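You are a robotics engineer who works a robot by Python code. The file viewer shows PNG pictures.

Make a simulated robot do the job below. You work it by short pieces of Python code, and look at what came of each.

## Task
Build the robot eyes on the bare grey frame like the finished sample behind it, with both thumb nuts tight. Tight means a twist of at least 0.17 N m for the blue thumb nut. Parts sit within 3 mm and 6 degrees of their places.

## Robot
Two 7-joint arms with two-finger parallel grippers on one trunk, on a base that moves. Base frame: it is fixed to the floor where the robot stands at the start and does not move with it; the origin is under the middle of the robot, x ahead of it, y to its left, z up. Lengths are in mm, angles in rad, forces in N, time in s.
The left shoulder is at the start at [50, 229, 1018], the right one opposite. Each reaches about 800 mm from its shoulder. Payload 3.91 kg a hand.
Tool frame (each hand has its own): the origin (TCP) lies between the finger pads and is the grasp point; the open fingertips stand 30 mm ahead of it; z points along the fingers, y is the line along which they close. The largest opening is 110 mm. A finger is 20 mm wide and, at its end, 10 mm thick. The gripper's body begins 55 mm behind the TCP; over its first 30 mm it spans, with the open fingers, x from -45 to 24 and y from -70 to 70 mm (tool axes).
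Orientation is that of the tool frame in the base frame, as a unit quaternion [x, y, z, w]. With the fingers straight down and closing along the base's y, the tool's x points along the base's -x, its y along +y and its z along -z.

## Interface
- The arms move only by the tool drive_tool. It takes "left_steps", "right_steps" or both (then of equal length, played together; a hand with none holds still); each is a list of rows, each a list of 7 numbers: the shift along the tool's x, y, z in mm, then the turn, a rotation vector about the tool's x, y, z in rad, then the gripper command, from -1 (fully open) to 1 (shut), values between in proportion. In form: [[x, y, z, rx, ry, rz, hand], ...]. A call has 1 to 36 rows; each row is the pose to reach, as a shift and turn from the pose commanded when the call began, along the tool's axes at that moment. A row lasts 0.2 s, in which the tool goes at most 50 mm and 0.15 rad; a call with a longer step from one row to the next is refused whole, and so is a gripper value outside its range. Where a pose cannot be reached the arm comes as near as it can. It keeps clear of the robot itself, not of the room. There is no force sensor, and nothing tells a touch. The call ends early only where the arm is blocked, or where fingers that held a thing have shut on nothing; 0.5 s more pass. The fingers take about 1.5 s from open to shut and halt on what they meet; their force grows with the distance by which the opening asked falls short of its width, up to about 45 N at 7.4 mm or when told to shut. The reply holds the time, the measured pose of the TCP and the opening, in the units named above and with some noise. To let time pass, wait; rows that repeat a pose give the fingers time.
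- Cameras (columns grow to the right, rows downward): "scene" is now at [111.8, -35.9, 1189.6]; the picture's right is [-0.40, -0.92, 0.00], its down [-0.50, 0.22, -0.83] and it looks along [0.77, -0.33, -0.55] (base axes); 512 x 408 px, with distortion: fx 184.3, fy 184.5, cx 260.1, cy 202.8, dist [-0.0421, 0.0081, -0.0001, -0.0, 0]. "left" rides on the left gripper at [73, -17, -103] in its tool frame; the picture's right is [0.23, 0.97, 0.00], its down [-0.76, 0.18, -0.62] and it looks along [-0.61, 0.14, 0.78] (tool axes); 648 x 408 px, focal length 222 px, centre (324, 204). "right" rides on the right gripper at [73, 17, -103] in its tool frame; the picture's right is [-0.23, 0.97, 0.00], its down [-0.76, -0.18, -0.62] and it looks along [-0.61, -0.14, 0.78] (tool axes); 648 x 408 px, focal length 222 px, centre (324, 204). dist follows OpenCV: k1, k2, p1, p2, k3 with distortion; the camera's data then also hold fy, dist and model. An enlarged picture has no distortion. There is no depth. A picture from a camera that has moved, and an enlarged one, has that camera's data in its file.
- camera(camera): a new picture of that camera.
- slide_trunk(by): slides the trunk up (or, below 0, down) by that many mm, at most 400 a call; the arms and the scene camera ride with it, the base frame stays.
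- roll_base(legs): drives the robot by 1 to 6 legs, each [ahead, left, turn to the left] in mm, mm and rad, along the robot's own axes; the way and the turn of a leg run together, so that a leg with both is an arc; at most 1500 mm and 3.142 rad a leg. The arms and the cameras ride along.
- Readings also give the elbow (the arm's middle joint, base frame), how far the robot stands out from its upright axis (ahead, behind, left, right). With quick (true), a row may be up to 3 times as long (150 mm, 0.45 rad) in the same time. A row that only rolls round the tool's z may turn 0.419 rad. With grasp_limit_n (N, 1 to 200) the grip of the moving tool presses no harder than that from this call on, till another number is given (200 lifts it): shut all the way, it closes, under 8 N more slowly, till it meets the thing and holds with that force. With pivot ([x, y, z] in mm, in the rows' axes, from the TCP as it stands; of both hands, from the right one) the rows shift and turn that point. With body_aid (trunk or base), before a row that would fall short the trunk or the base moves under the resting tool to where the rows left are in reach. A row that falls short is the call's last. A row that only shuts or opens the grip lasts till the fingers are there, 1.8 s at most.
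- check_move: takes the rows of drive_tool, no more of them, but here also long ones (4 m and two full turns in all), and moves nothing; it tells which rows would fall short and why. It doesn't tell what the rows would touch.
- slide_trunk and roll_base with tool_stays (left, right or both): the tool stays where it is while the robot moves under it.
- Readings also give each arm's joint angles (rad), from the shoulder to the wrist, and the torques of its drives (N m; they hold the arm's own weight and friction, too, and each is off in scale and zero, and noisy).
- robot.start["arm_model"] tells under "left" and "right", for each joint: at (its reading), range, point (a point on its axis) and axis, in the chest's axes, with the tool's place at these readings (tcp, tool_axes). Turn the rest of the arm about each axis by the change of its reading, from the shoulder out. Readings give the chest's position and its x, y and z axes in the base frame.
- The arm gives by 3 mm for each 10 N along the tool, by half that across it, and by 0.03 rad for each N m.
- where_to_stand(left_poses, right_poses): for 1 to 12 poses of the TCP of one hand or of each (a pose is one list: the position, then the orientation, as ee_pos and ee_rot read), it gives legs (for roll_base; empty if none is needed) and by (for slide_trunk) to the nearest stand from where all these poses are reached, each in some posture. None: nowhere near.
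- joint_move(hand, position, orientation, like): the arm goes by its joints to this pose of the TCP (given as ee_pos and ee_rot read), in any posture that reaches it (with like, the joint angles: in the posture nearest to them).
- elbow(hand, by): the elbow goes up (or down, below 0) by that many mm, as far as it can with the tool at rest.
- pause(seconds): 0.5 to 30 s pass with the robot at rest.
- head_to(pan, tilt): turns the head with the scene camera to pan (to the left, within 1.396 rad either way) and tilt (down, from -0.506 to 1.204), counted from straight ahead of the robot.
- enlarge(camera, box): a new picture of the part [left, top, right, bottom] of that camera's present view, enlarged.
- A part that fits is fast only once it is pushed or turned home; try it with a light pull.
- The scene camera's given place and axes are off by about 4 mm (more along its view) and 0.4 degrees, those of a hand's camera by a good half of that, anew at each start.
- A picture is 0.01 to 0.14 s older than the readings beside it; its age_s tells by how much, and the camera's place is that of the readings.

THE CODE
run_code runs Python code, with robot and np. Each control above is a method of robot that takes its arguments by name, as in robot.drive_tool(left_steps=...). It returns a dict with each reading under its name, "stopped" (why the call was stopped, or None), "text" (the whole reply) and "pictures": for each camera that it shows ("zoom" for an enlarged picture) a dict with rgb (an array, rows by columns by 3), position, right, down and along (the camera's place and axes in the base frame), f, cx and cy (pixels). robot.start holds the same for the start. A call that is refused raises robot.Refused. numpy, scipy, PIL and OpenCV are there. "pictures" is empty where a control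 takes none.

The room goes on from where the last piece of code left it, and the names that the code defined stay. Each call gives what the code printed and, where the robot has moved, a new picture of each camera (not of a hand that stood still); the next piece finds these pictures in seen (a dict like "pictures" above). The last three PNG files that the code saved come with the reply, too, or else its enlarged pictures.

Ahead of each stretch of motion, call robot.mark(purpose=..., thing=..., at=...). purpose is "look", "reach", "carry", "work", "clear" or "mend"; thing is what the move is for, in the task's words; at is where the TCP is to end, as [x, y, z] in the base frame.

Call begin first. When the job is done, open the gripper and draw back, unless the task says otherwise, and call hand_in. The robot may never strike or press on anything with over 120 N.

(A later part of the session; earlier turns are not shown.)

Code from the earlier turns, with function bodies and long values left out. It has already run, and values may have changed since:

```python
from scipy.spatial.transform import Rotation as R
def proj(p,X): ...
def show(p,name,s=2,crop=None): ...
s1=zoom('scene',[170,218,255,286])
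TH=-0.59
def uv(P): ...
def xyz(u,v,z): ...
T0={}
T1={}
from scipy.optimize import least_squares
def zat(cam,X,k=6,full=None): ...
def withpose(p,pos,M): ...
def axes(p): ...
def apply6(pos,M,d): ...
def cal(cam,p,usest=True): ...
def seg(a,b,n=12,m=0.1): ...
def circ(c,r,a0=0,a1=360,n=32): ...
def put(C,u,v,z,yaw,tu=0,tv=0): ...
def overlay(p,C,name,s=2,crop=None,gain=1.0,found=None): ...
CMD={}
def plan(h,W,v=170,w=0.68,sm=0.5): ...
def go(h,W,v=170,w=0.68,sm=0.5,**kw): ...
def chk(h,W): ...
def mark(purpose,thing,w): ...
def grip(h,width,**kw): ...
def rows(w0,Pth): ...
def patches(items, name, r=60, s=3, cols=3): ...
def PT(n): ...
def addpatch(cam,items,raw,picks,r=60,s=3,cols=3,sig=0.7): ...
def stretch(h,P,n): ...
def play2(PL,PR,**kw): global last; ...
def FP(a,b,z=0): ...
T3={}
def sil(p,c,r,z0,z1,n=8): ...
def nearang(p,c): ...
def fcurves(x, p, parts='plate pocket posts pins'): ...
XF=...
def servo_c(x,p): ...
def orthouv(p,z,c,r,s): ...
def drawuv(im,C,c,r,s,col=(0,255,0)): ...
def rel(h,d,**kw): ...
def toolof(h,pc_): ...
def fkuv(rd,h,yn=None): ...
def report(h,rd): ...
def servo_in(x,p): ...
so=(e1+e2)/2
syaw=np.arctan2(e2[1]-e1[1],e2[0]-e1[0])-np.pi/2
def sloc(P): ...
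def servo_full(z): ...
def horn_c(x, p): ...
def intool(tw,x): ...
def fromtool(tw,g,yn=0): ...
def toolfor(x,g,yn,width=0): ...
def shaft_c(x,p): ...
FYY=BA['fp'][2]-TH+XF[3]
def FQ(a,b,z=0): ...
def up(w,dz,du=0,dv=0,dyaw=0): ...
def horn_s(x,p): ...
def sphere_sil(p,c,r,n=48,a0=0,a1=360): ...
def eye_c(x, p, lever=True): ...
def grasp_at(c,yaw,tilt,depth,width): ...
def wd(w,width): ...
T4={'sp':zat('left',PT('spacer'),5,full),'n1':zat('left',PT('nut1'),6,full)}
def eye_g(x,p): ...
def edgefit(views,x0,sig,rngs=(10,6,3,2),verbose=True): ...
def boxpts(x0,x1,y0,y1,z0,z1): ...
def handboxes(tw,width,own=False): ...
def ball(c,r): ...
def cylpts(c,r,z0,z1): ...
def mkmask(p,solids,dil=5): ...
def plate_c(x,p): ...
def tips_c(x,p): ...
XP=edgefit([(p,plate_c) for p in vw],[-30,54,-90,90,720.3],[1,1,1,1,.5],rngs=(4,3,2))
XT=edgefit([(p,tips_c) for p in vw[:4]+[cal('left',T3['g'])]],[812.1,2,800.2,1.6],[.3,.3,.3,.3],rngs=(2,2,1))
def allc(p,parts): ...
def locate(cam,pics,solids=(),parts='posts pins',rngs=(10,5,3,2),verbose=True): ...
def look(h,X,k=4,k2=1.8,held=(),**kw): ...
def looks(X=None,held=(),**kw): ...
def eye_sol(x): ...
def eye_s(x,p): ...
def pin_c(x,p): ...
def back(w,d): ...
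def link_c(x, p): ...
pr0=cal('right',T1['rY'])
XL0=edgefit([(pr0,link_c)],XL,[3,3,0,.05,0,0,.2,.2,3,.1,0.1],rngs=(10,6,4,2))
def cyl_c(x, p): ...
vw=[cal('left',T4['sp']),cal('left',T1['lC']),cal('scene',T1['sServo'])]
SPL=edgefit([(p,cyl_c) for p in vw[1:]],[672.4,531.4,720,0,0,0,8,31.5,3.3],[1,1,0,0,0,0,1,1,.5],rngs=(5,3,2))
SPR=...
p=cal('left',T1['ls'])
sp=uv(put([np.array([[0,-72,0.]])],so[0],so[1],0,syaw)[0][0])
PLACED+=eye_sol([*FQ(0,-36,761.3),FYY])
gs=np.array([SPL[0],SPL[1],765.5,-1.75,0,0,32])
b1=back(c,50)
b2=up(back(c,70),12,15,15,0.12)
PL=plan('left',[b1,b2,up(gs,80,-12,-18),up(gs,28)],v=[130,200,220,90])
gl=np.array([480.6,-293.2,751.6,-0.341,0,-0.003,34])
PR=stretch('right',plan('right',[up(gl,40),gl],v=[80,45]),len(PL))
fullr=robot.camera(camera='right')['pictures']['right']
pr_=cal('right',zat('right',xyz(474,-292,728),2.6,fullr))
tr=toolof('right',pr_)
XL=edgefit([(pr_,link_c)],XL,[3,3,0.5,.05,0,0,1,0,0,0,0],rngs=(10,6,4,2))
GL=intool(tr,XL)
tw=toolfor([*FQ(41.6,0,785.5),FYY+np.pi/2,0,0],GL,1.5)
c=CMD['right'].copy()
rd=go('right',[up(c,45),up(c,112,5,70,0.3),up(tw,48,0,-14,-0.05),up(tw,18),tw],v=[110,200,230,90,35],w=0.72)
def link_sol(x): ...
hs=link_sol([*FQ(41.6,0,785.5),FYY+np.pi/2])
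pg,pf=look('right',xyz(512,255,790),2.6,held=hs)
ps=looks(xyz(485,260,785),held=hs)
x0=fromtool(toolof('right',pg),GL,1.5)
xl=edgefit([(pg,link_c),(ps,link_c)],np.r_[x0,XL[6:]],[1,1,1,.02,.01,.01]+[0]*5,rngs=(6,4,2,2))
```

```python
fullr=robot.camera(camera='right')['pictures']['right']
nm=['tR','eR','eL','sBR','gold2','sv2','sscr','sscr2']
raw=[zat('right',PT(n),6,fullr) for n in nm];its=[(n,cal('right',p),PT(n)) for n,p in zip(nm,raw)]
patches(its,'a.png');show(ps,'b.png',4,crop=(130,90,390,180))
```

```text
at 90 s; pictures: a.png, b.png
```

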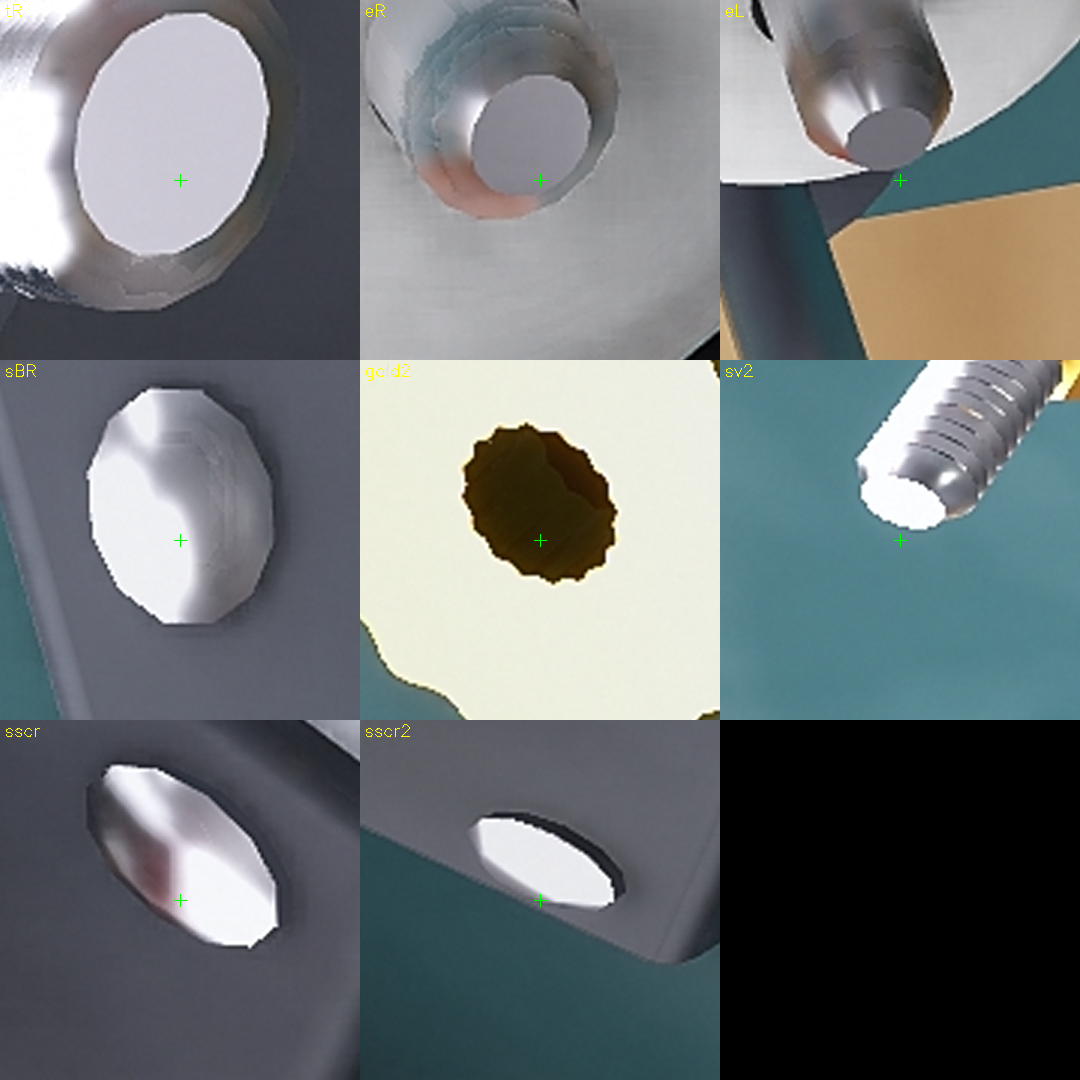

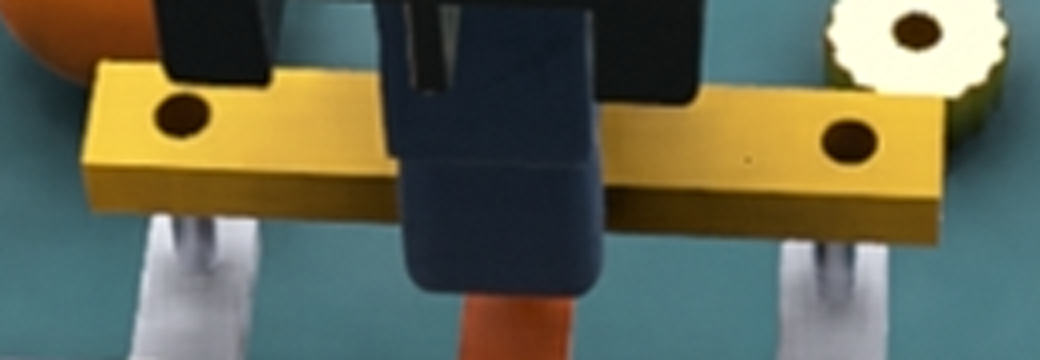

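```python
def LM(n):
    return xyz(*FQ(0,dict(tR=-72,eR=-36,eL=36,tL=72)[n],XT[0] if n[0]=='t' else XT[2])) if n in('tR','eR','eL','tL') else PT(n)
def pnp(items,picks,r=60,s=3,cols=3):
    pos,M=items[0][1]['position'],axes(items[0][1]);obs=[]
    for i,((n,p,X),xy) in enumerate(zip(items,picks)):
        if xy is not None: obs.append((p,LM(n),proj(p,X)+(np.array(xy)-np.array([(2*(i%cols)+1)*r*s,(2*(i//cols)+1)*r*s]))/s,1.0 if n in('tR','eR','eL','tL') else 2.0))
    f=lambda d:np.concatenate([(proj(withpose(p,*apply6(pos,M,d)),X)-c)/sg for p,X,c,sg in obs]+[d[:3]/1.0,d[3:]/0.003])
    s_=least_squares(f,np.zeros(6),x_scale=[1,1,1,.003,.003,.003]);print('pnp',s_.x,s_.fun.round(1));return apply6(pos,M,s_.x)
po=pnp(its,[(172,134),(531,136),(888,139),(180,507),(540,503),(903,503),(182,856),(548,861)])
pg2=withpose(pg,*po);tr2=toolof('right',pg2);print(tr2,'pred',fromtool(tr2,GL,1.5))
def link_c(x,p):
    cl=(R.from_euler('z',TH+x[3]).inv()).apply(p['position']-xyz(*x[:3]));L,W,T=x[6:9];zz=lambda o:0.2 if o else T-0.2
    C=[circ([s*x[10],0,T],x[9],n=20) for s in(-1,0,1)]
    for s in(1,-1): C+=[seg((-L,s*W,zz(s*cl[1]>7)),(L,s*W,zz(s*cl[1]>7)),20,0.04),seg((s*L,-W,zz(s*cl[0]>46)),(s*L,W,zz(s*cl[0]>46)),6,0.15)]
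    return put(C,*x[:6])
xl=edgefit([(pg2,link_c),(ps,link_c)],np.r_[fromtool(tr2,GL,1.5),46,7,8,3.05,36],[1,1,1,.02,.005,.005,.5,.2,.5,.2,0],rngs=(8,4,2,2))
overlay(pg2,link_c(xl,pg2)+tips_c(XT,pg2)+plate_c(XP,pg2),'a.png',1.7);overlay(ps,link_c(xl,ps),'b.png',4,crop=(130,90,390,180))
```

```text
pnp [ 0.159  1.102 -0.929 -0.004  0.001 -0.001] [ 0.4 -0.3 -0.2  0.2 -0.4  0.3 -0.4 -0.2 -0.1  0.3  0.2 -0.6  0.5  0.7 -0.3  0.2  0.2  1.1 -0.9 -1.2  0.3 -0.4]
[514.55  259.122 817.984   1.575   0.003  -0.002   0.   ] pred [514.654 259.267 786.106   1.573   0.      0.002]
fit [514.731 259.167 785.796   1.574  -0.001   0.003  46.024   7.052   8.361   3.082  36.   ] inl 121 / 128 med 0.24
at 90 s; pictures: a.png, b.png
```

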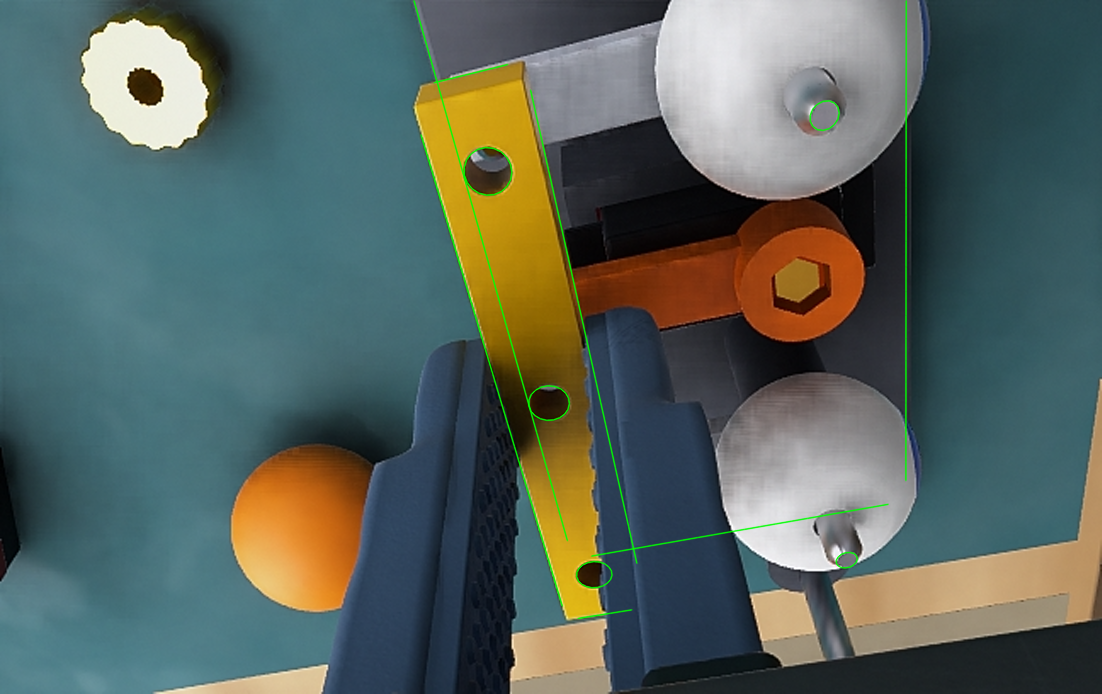

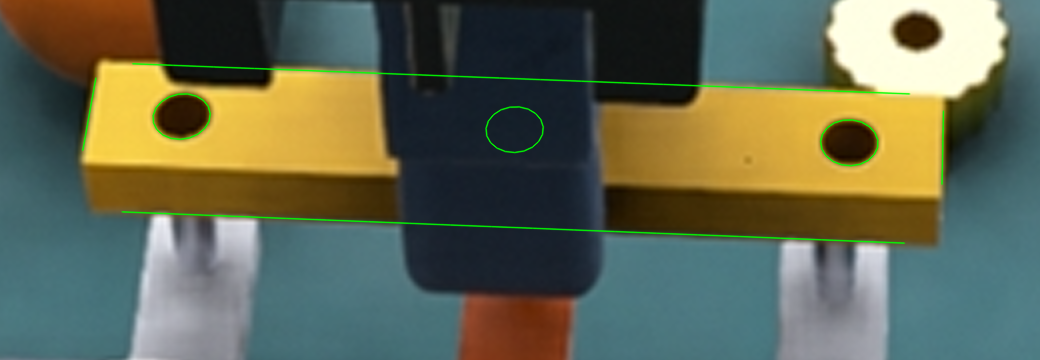

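```python
GL=intool(tr2,xl);XL=xl.copy()
def locate(cam,pics,solids=(),parts='posts pins',rngs=(12,6,3,2),verbose=True,tips=(0,1,2,3),d0=np.zeros(6)):
    base=[cal(cam,p,False) for p in pics];pos,M=base[0]['position'],axes(base[0]);vw=[]
    def tr_(C,x):
        p2,M2=apply6(pos,M,x);return [(c-p2)@M2@M.T+pos for c in C]
    for p in base:
        a=dict(p);a['_mask']=mkmask(p,list(solids)+PLACED);vw.append((a,lambda x,p:tr_(fcurves(XF,p,parts)+plate_c(XP,p),x)))
        if len(tips):
            b=dict(p);b['_mask']=mkmask(p,list(solids));vw.append((b,lambda x,p:tr_([tips_c(XT,p)[i] for i in tips],x)))
    x=edgefit(vw,d0,[.9,.9,.9,.002,.002,.002],rngs=rngs,verbose=verbose)
    return [withpose(p,*apply6(pos,M,x)) for p in base]
c=CMD['right'].copy()
rd=go('right',[up(c,-2.5,0.1,0.4,0.002),up(c,-9.5,0.1,0.4,0.002)],v=9,sm=0.2)
hs=link_sol([*FQ(41.6,0,776.3),FYY+np.pi/2])
pg,pf=look('right',xyz(512,255,781),2.6,held=hs,d0=[0,0.5,-0.5,-0.003,0,0]);ps=looks(xyz(485,260,785),held=hs)
x0=fromtool(toolof('right',pg),GL,1.5);print('pred',x0,'target',FQ(41.5,0))
xl=edgefit([(pg,link_c),(ps,link_c)],np.r_[x0,XL[6:]],[1,1,1,.02,.01,.01]+[0]*5,rngs=(6,4,2,2))
overlay(pg,link_c(xl,pg)+tips_c(XT,pg),'a.png',1.5);overlay(ps,link_c(xl,ps),'b.png',4,crop=(130,90,390,190))
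```

```text
right t 91.8 cmd [514.852 260.129 807.877   1.581   0.003  -0.003   0.   ] 
  ee-cmd [-0.272 -1.637 -1.477  0.001 -0.001  0.002] fk-cmd [-0.63  -1.827 -0.581 -0.    -0.002  0.002] width 13.4
  q [1.433, 0.227, -1.489, 1.761, 1.447, -1.644, -0.002] tau [13.93, 0.13, 6.88, 0.77, -0.01, 0.06, -0.02] elbow [500. -38. 979.] chest [227.5, 109.8, 1017.9] stopped None
fit [-0.101  0.662 -0.332 -0.003 -0.003  0.001] inl 109 / 142 med 0.48
tool [514.831 258.501 807.87    1.578   0.002  -0.003   0.   ] vs cmd [-0.021 -1.628 -0.007 -0.003 -0.001  0.   ]
fit [ 0.127 -0.338 -0.303 -0.001 -0.     0.001] inl 267 / 286 med 0.25
pred [515.057 258.507 775.683   1.578  -0.002   0.001] target [514.803 259.869   0.   ]
fit [515.13  258.713 775.309   1.578   0.001   0.     46.024   7.052   8.361   3.082  36.   ] inl 119 / 129 med 0.27
at 92 s; pictures: scene, right, a.png, b.png
```

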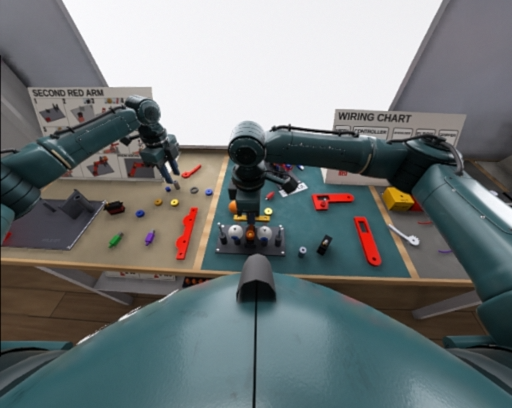

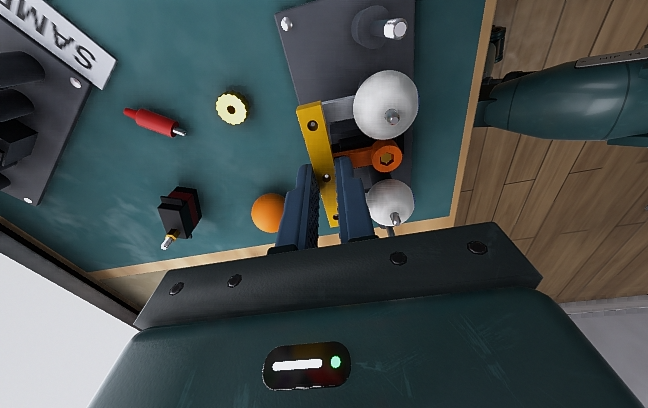

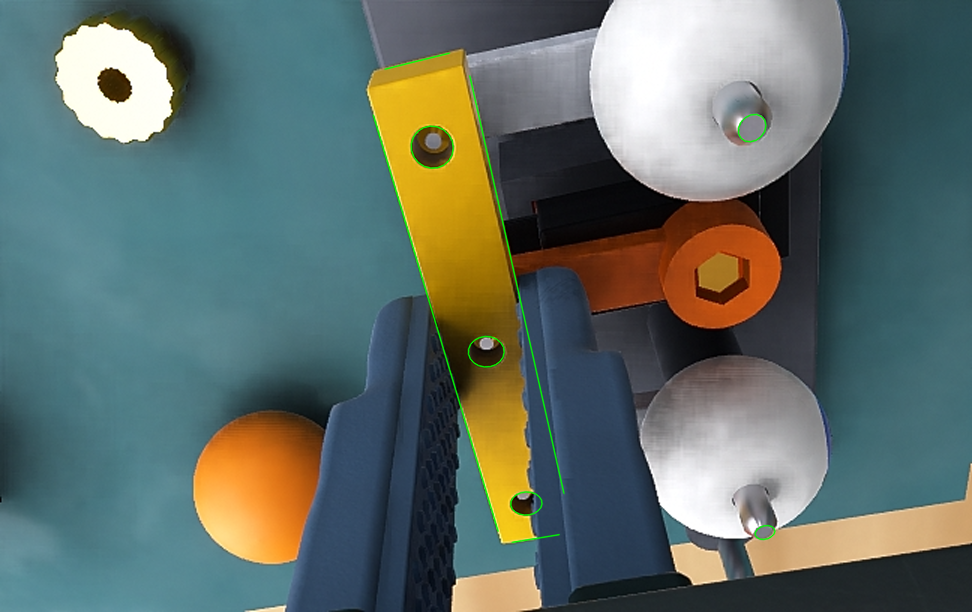

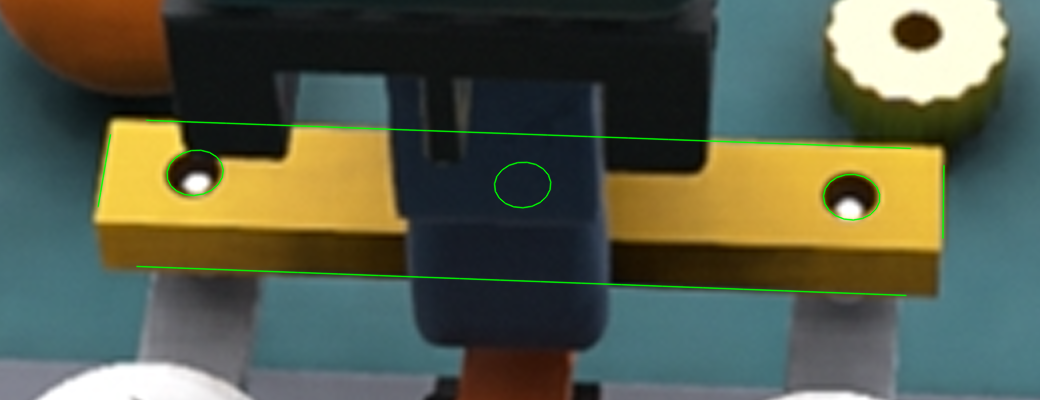

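```python
c=CMD['right'].copy()
rd=go('right',[up(c,-9.5,-0.1,0.8)],v=14,sm=0.3)
hs=link_sol([*FQ(41.6,0,766.3),FYY+np.pi/2])
pg,pf=look('right',xyz(512,255,771),2.6,held=hs,d0=[0,0.5,-0.5,-0.003,0,0]);ps=looks(xyz(485,260,785),held=hs)
x0=fromtool(toolof('right',pg),GL,1.5);print('pred',x0,'target',FQ(41.5,0))
xl=edgefit([(pg,link_c),(ps,link_c)],np.r_[x0,XL[6:]],[1,1,1,.02,.01,.01]+[0]*5,rngs=(6,4,2,2))
overlay(pg,link_c(xl,pg)+tips_c(XT,pg),'a.png',1.3);overlay(ps,link_c(xl,ps),'b.png',4,crop=(130,100,390,200))
# the sample's link height
p=cal('scene',T1['s']);q=uv(put([np.array([[41.5,0,0.]])],so[0],so[1],0,syaw)[0][0])
xsl=edgefit([(p,link_c)],np.r_[q[:2],766.3,syaw+np.pi/2,0,0,XL[6:]],[.2,.2,2,0,0,0]+[0]*5,rngs=(4,2,2));overlay(p,link_c(xsl,p),'c.png',4,crop=(200,70,380,220))
```

```text
right t 93.0 cmd [514.752 260.929 798.377   1.581   0.003  -0.003   0.   ] 
  ee-cmd [ 0.185 -0.634  0.023  0.001 -0.001  0.002] fk-cmd [-1.447 -0.828  1.108  0.001  0.     0.002] width 13.4
  q [1.419, 0.223, -1.499, 1.758, 1.431, -1.632, -0.002] tau [12.99, -0.42, 6.23, 0.51, 0.11, 0.06, 0.05] elbow [494. -41. 971.] chest [227.5, 109.8, 1017.9] stopped None
fit [ 0.659  0.186 -0.808 -0.002 -0.005  0.004] inl 80 / 105 med 0.42
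tool [514.792 259.645 799.482   1.576   0.001  -0.002   0.   ] vs cmd [ 0.041 -1.285  1.105 -0.005 -0.002  0.001]
fit [ 0.138 -0.353 -0.217 -0.001 -0.     0.001] inl 264 / 288 med 0.25
pred [514.999 259.63  767.294   1.576  -0.003   0.002] target [514.803 259.869   0.   ]
fit [514.972 259.807 767.015   1.576  -0.004   0.004  46.024   7.052   8.361   3.082  36.   ] inl 108 / 129 med 0.29
fit [793.218 155.148 768.625   0.498   0.      0.     46.024   7.052   8.361   3.082  36.   ] inl 72 / 111 med 0.48
at 93 s; pictures: scene, right, a.png, b.png, c.png
```

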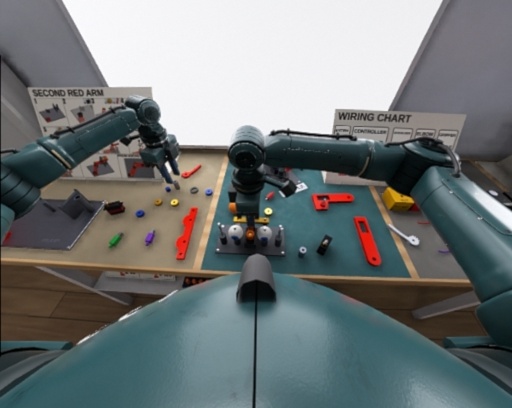

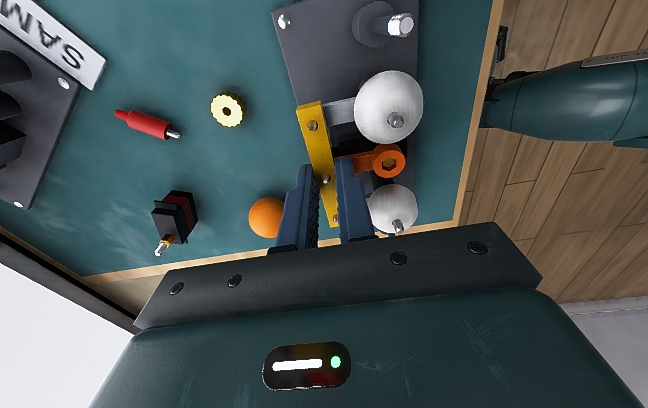

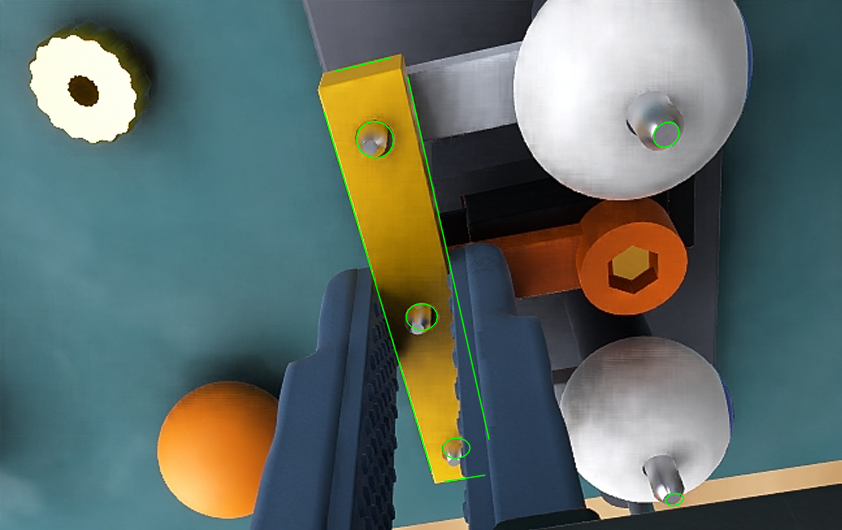

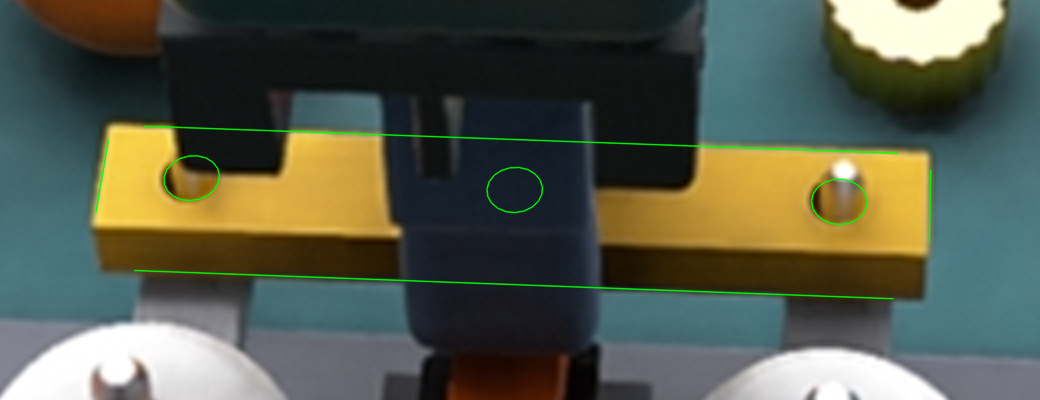

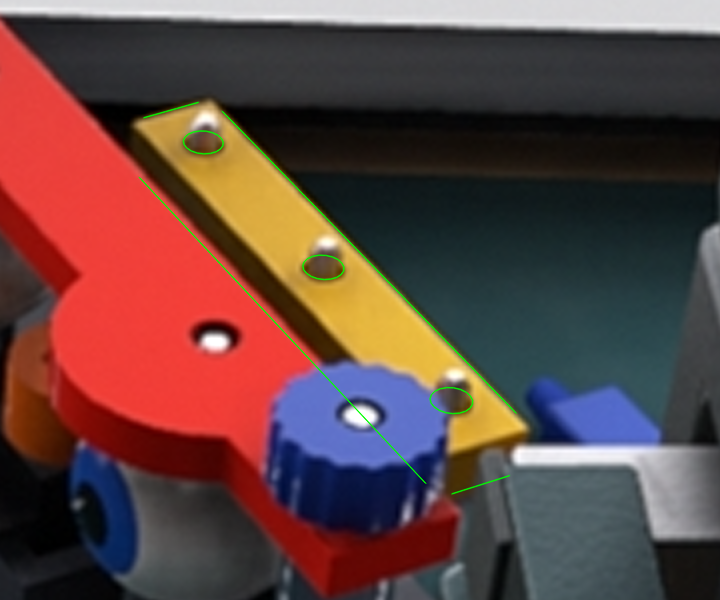

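```python
full=robot.camera(camera='left')['pictures']['left'];pe=cal('left',zat('left',xyz(673,531,738),5,full));te=toolof('left',pe)
SPL=edgefit([(pe,cyl_c)],[673,531.4,720,0,0,0,8,31.5,3.3],[2,2,0,0,0,0,.2,.5,.5],rngs=(12,6,3,2));print(te)
overlay(pe,cyl_c(SPL,pe),'c.png',1)
dl=SPL[:2]-te[:2];print(dl);assert np.abs(dl).max()<4
c=CMD['right'].copy()
mark('clear','yellow link',up(c,60))
rd=go('right',[wd(up(c,0.6),25),wd(up(c,1.0),25)],v=[10,2],sm=0.2)
assert rd['right_grip_width']>21
PLACED+=link_sol([*FQ(41.6,0,767),FYY+np.pi/2])
c=CMD['right'].copy();gr=np.array([SPR[0],SPR[1]+0.8,768,2.3,0.002,-0.001,32])
PR=plan('right',[up(c,48),up(c,66,-5,-14,0.08),up(gr,92,4,10,-0.05),up(gr,26)],v=[120,160,200,90])
cl_=CMD['left'].copy()
PL=stretch('left',plan('left',[up(cl_,-10,*dl),up(cl_,-27.5,*dl)],v=40),len(PR))
mark('reach','spacers',gr)
rd=play2(PL,PR)
fullr=robot.camera(camera='right')['pictures']['right'];pr_=cal('right',zat('right',xyz(447,127,738),5,fullr));tr=toolof('right',pr_)
SPR=edgefit([(pr_,cyl_c)],np.r_[SPR[:6],SPL[6:]],[2,2,0,0,0,0,.1,.2,.2],rngs=(14,7,3,2));print(tr,SPR[:2]-tr[:2])
overlay(pr_,cyl_c(SPR,pr_),'a.png',1)
ps=looks();show(ps,'b.png',1.5)
```

```text
fit [673.798 532.455 720.      0.      0.      0.      7.893  31.597   3.229] inl 75 / 83 med 0.24
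[674.041 531.71  794.618  -1.75    0.001  -0.003   0.   ]
[-0.243  0.745]
right t 94.8 cmd [514.752 260.929 799.377   1.581   0.003  -0.003  25.   ] 
  ee-cmd [-0.01  -0.162 -0.577 -0.002 -0.001 -0.002] fk-cmd [-0.222 -0.244  0.687 -0.002 -0.002 -0.002] width 25.3
  q [1.421, 0.22, -1.499, 1.754, 1.429, -1.634, 0.0] tau [14.74, -0.63, 6.51, 0.25, 0.13, -0.16, 0.02] elbow [494. -42. 974.] chest [227.6, 109.8, 1017.9] stopped None
left t 97.9 cmd [672.836 532.164 766.     -1.75    0.      0.     32.   ] 
  ee-cmd [ 1.006  0.003  0.5    0.001  0.002 -0.001] fk-cmd [ 0.909 -0.144 -0.693  0.001  0.002 -0.003] width 32.7
  q [1.333, 0.707, -1.367, 1.244, 1.388, -1.56, -1.285] tau [11.85, 1.62, 4.9, -1.04, 0.06, -0.03, -0.14] elbow [396. 650. 965.] chest [228.1, 109.6, 1017.5] stopped None
right t 97.9 cmd [447.062 128.159 794.      2.3     0.002  -0.001  32.   ] 
  ee-cmd [-2.866  0.891 -0.7   -0.008 -0.001 -0.003] fk-cmd [-1.751  0.09  -2.001 -0.006 -0.001 -0.004] width 32.3
  q [1.344, 0.677, -1.478, 2.286, 1.401, -1.644, -0.644] tau [11.32, -0.09, 5.67, 0.27, 0.04, 0.01, 0.08] elbow [ 450. -174.  965.] chest [228.1, 109.6, 1017.5] stopped None
fit [447.169 127.911 720.      0.      0.      0.      7.89   31.519   3.244] inl 73 / 82 med 0.15
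[444.728 130.051 791.613   2.293   0.001  -0.004   0.   ] [ 2.441 -2.14 ]
fit [ 0.137 -0.345  0.177 -0.    -0.     0.001] inl 259 / 276 med 0.26
at 98 s; pictures: scene, right, left, c.png, a.png, b.png
```

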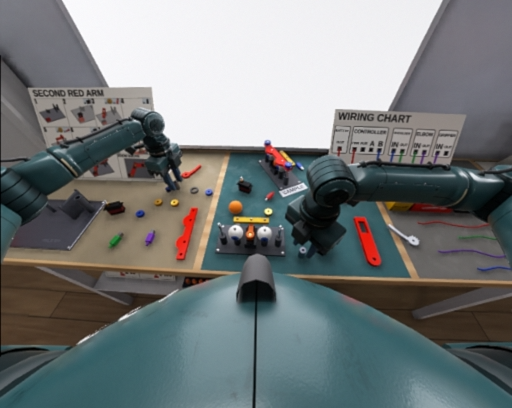

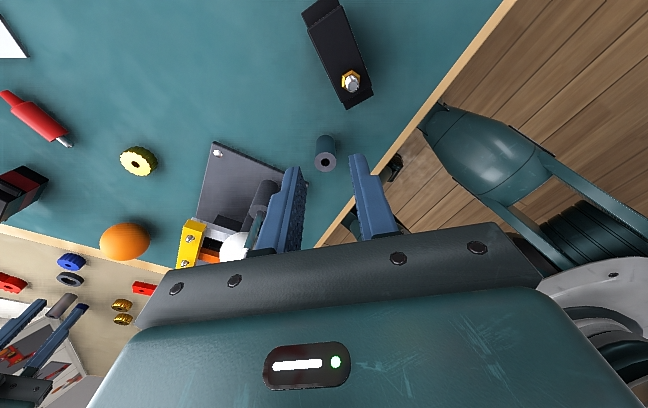

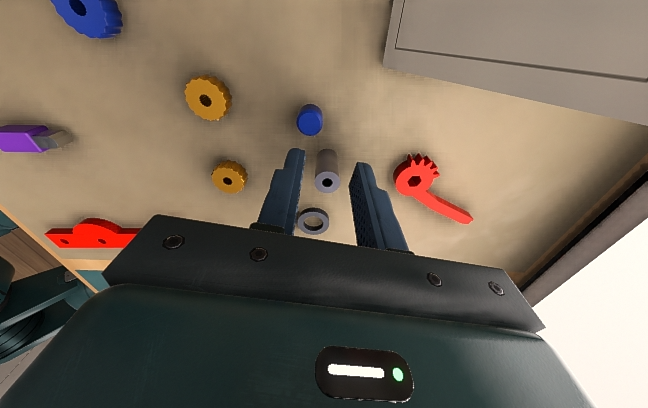

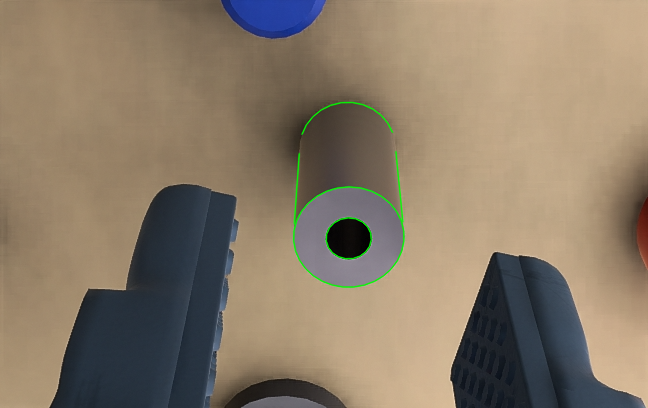

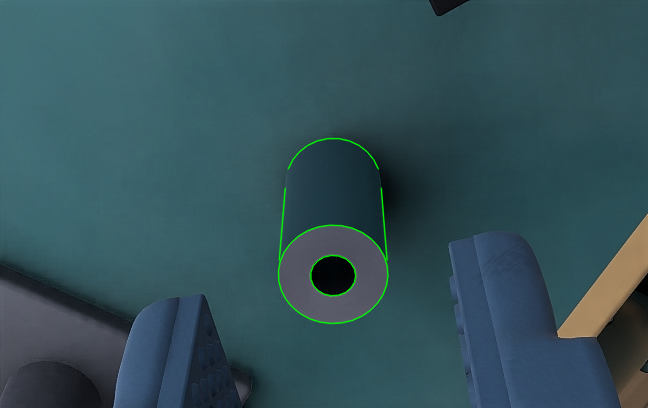

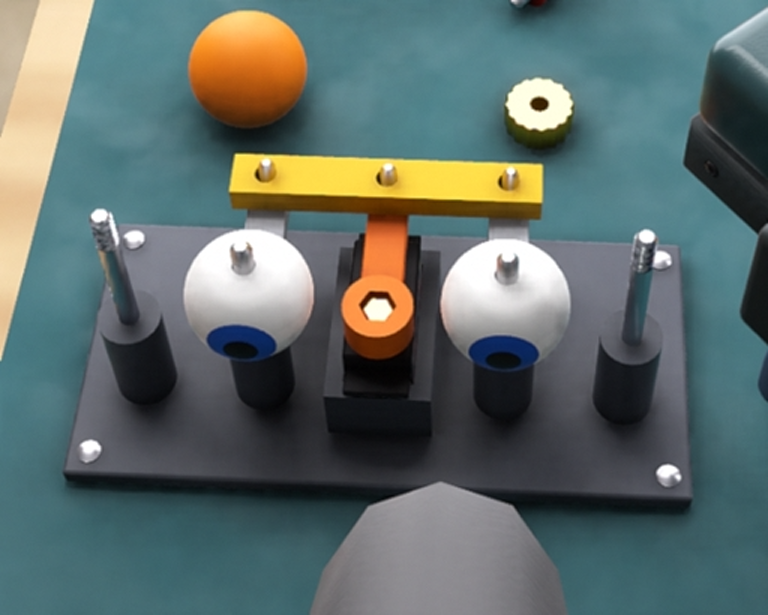

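```python
c=CMD['right'].copy()
rd=go('right',[up(c,-8,2.0,-1.7),up(c,-24.5,2.0,-1.7)],v=40,sm=0.4)
rd=play2(np.array([wd(CMD['left'],0)]),np.array([wd(CMD['right'],0)]),grasp_limit_n=25)
GS={};XSP={}
for h,x,nm_ in(('left',SPL,'a.png'),('right',SPR,'b.png')):
    f_=robot.camera(camera=h)['pictures'][h];p=cal(h,zat(h,xyz(x[0],x[1],738),5,f_));t=toolof(h,p);p['_mask']=mkmask(p,handboxes(t,rd[h+'_grip_width'],True),1)
    x=edgefit([(p,cyl_c)],np.r_[t[:2],720,0,0,0,7.89,31.55,3.24],[2,2,0.3,0,.02,.02,0,0,0],rngs=(16,8,4,2));XSP[h]=x;GS[h]=intool(t,x);print(t,GS[h][0]);overlay(p,cyl_c(x,p),nm_,1.2)
```

```text
right t 99.4 cmd [449.062 126.459 769.5     2.3     0.002  -0.001  32.   ] 
  ee-cmd [-1.199 -0.369  0.    -0.008 -0.001 -0.003] fk-cmd [ 0.119 -0.585 -1.224 -0.007 -0.001 -0.005] width 32.3
  q [1.299, 0.688, -1.518, 2.264, 1.328, -1.607, -0.672] tau [11.67, 0.41, 5.62, 1.69, 0.0, -0.02, 0.03] elbow [ 443. -176.  950.] chest [228.1, 109.6, 1017.5] stopped None
left t 100.8 cmd [672.836 532.164 766.     -1.75    0.      0.      0.   ] 
  ee-cmd [ 1.006  0.003  0.6    0.001  0.002 -0.001] fk-cmd [ 0.909 -0.144 -0.693  0.001  0.002 -0.003] width 13.9
  q [1.333, 0.707, -1.367, 1.244, 1.388, -1.56, -1.285] tau [11.88, 0.68, 4.67, -0.77, -0.04, -0.01, -0.1] elbow [395. 652. 964.] chest [228.1, 109.6, 1017.5] stopped None
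right t 100.8 cmd [449.062 126.459 769.5     2.3     0.002  -0.001   0.   ] 
  ee-cmd [-1.226 -0.508 -0.1   -0.008 -0.001 -0.003] fk-cmd [ 0.119 -0.585 -1.224 -0.007 -0.001 -0.005] width 14.6
  q [1.299, 0.688, -1.518, 2.264, 1.328, -1.607, -0.672] tau [11.37, 0.02, 5.43, 0.9, 0.09, -0.07, -0.01] elbow [ 443. -176.  950.] chest [228.1, 109.6, 1017.5] stopped None
fit [672.977 531.781 719.962   0.     -0.005  -0.001   7.89   31.55    3.24 ] inl 43 / 44 med 0.04
[673.316 532.414 765.567  -1.751  -0.003  -0.003   0.   ] [-0.798 -0.083 45.603]
fit [448.825 127.218 719.983   0.      0.002  -0.001   7.89   31.55    3.24 ] inl 49 / 50 med 0.04
[449.321 126.545 767.868   2.294  -0.     -0.005   0.   ] [-0.848  0.177 47.884]
at 101 s; pictures: scene, right, left, a.png, b.png
```

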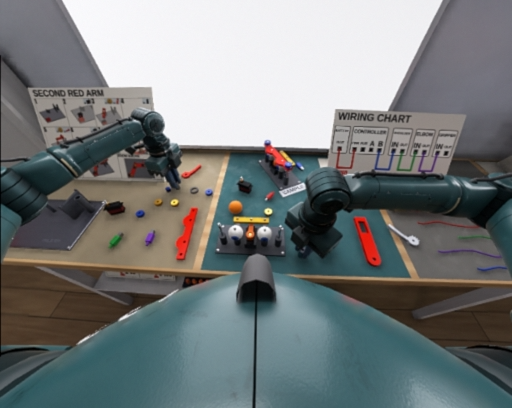

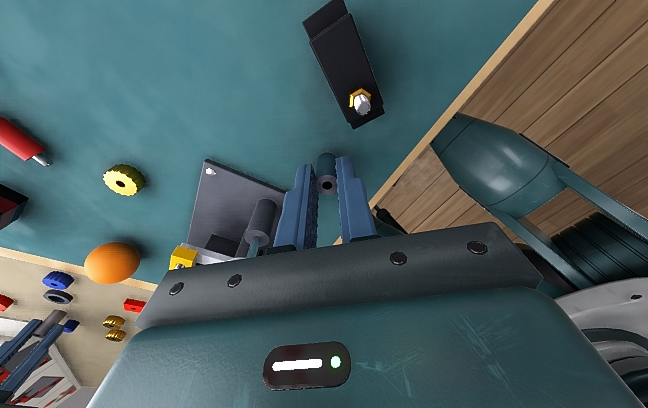

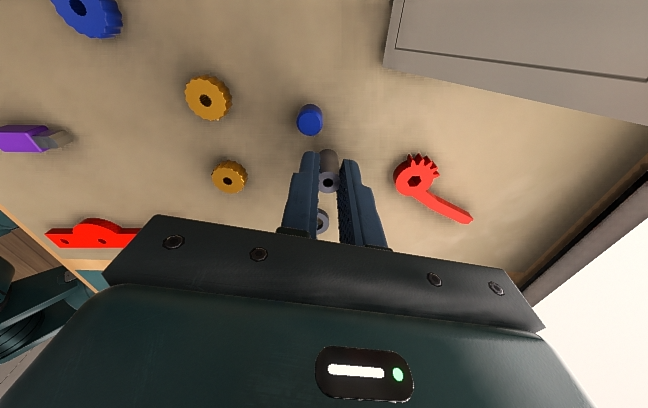

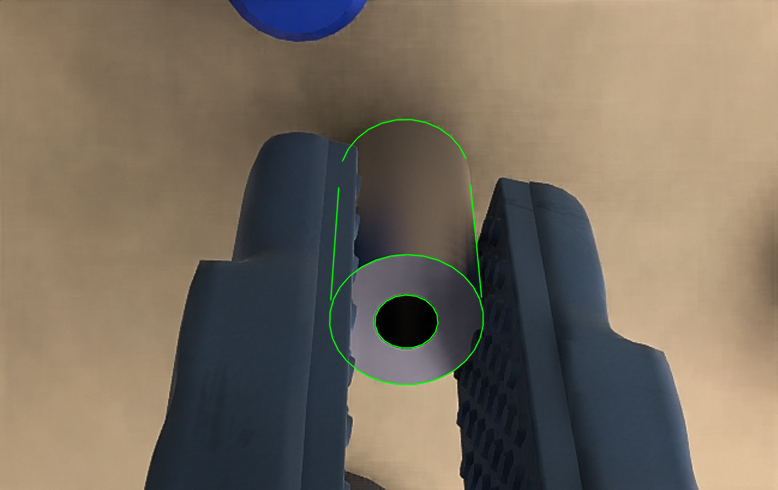

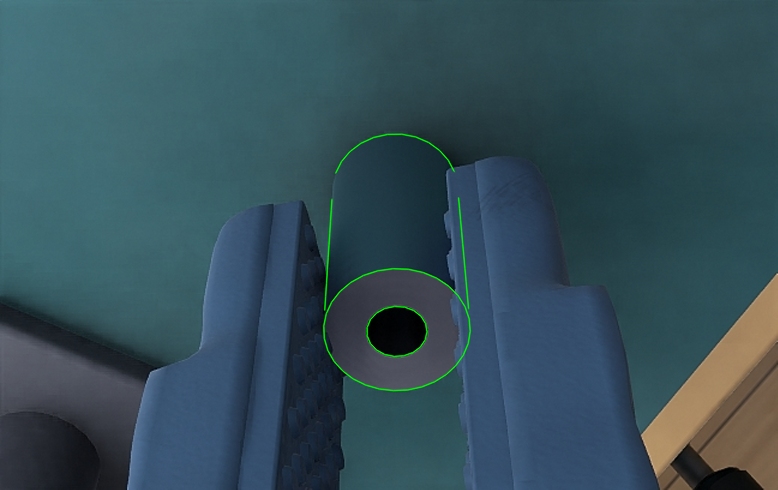

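```python
def roundfor(c,g,yaw):
    x=fromtool(np.r_[0,0,0,yaw,0,0,0],g);return toolfor([*c,x[3],0,0],g,yaw)
def cyl_sol(x,r=8.5,h=32): return [cylpts(x,r,x[2],x[2]+h)]
def seecyl(h,G,dims,cpos,fn=cyl_c,sol=cyl_sol,tips=(0,1,2,3),k=4):
    global pg,pf,ps
    hs=sol(cpos);pg,pf=look(h,xyz(cpos[0],cpos[1],cpos[2]),k,held=hs,tips=tips);ps=looks(xyz(478,260,795),held=hs,tips=tips)
    x0=fromtool(toolof(h,pg),G);print('pred',x0,'target',np.array(cpos))
    x=edgefit([(pg,fn),(ps,fn)],np.r_[x0,dims],[1,1,.7,0,.01,.01]+[0]*len(dims),rngs=(6,4,2,2))
    overlay(pg,fn(x,pg)+allc(pg,'posts pins'),'a.png',1.4);overlay(ps,fn(x,ps),'b.png',2);return x
tw=roundfor(FQ(0,-72,818),GS['right'],2.0);print(tw)
c=CMD['right'].copy()
mark('carry','right spacer',up(tw,-57))
rd=go('right',[up(c,100),up(tw,22,-10,-25,0.1),up(tw,14),tw],v=[130,120,90,30])
x=seecyl('right',GS['right'],XSP['right'][6:],FQ(0,-72,817))
```

```text
[474.196 186.867 865.886   2.     -0.001  -0.003   0.   ]
right t 103.7 cmd [474.196 186.867 865.886   2.     -0.001  -0.003   0.   ] 
  ee-cmd [ 0.809  0.6   -0.086  0.001 -0.002  0.003] fk-cmd [ 1.046  0.501 -1.383 -0.001 -0.     0.001] width 14.6
  q [1.515, 0.45, -1.388, 2.068, 1.6, -1.735, -0.328] tau [12.96, -0.58, 5.96, -0.86, 0.02, -0.03, 0.02] elbow [ 485. -109. 1008.] chest [228.1, 109.6, 1017.6] stopped None
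fit [ 0.737  0.329  0.229  0.002 -0.002  0.   ] inl 177 / 190 med 0.24
tool [475.366 187.815 864.728   2.001  -0.003  -0.004   0.   ] vs cmd [ 1.171  0.948 -1.158  0.001 -0.002 -0.001]
fit [-0.026 -0.355 -0.201 -0.     0.     0.001] inl 237 / 258 med 0.25
pred [475.073 188.434 816.84   -0.294  -0.002  -0.002] target [473.828 187.569 817.   ]
fit [474.988 188.774 816.115  -0.294  -0.006  -0.002   7.89   31.55    3.24 ] inl 57 / 64 med 0.25
at 104 s; pictures: scene, right, a.png, b.png
```

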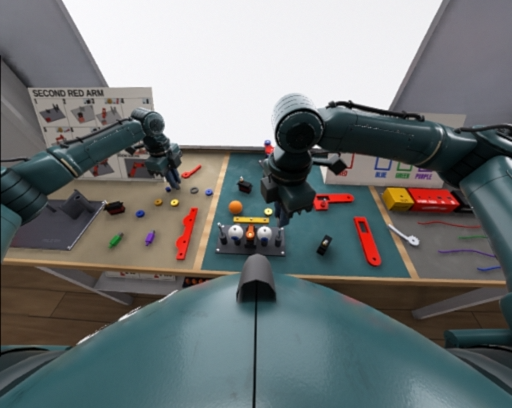

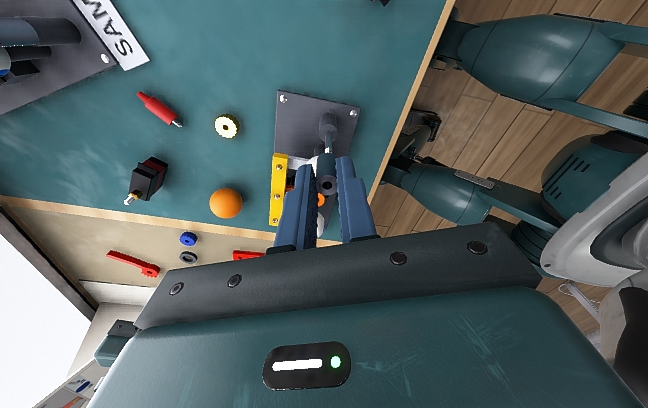

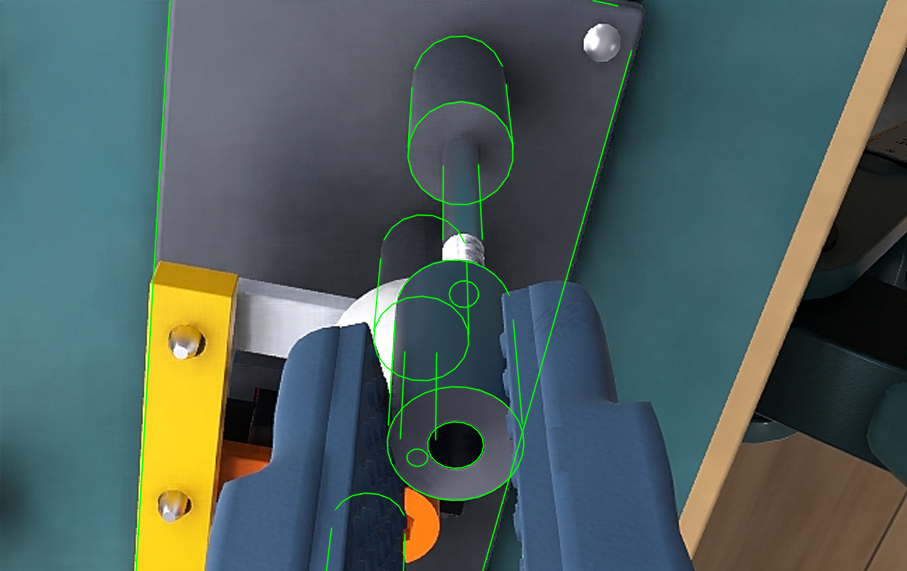

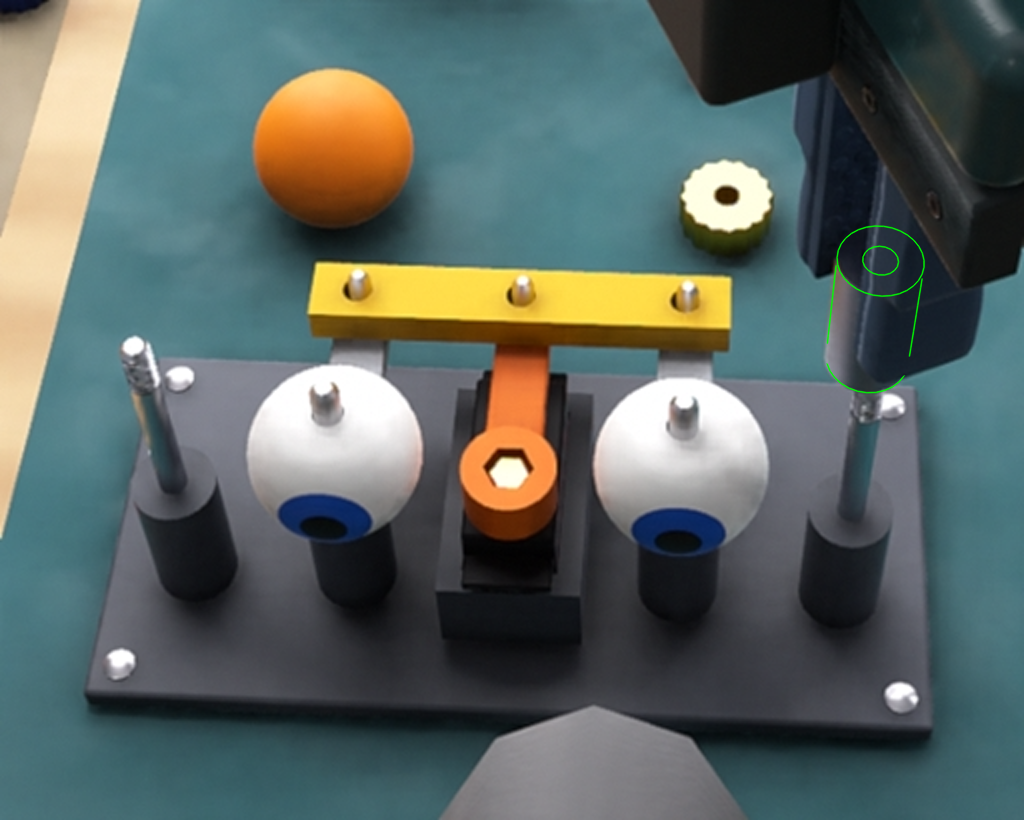

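```python
rd=rel('right',[-0.85,-0.8,-2.4],v=9,sm=0.2)
x=seecyl('right',GS['right'],XSP['right'][6:],FQ(0,-72,814))
```

```text
right t 104.5 cmd [473.346 186.067 863.486   2.     -0.001  -0.003   0.   ] 
  ee-cmd [ 1.577  0.624 -0.286  0.001 -0.002  0.003] fk-cmd [ 1.555 -0.236 -0.503 -0.002  0.001  0.002] width 14.6
  q [1.511, 0.456, -1.389, 2.073, 1.597, -1.733, -0.328] tau [13.79, -0.48, 6.55, 0.17, 0.16, -0.17, 0.13] elbow [ 487. -111. 1005.] chest [228.1, 109.6, 1017.6] stopped None
fit [-0.546  0.482  1.16  -0.    -0.002  0.001] inl 183 / 194 med 0.24
tool [474.376 187.077 862.5     2.     -0.005  -0.003   0.   ] vs cmd [ 1.031  1.01  -0.986  0.    -0.003  0.   ]
fit [ 0.056 -0.339 -0.152 -0.    -0.     0.001] inl 240 / 256 med 0.25
pred [474.066 187.623 814.612  -0.294  -0.003  -0.001] target [473.828 187.569 814.   ]
fit [473.984 187.875 814.048  -0.294  -0.007  -0.001   7.89   31.55    3.24 ] inl 67 / 68 med 0.23
at 105 s; pictures: scene, a.png, b.png
```

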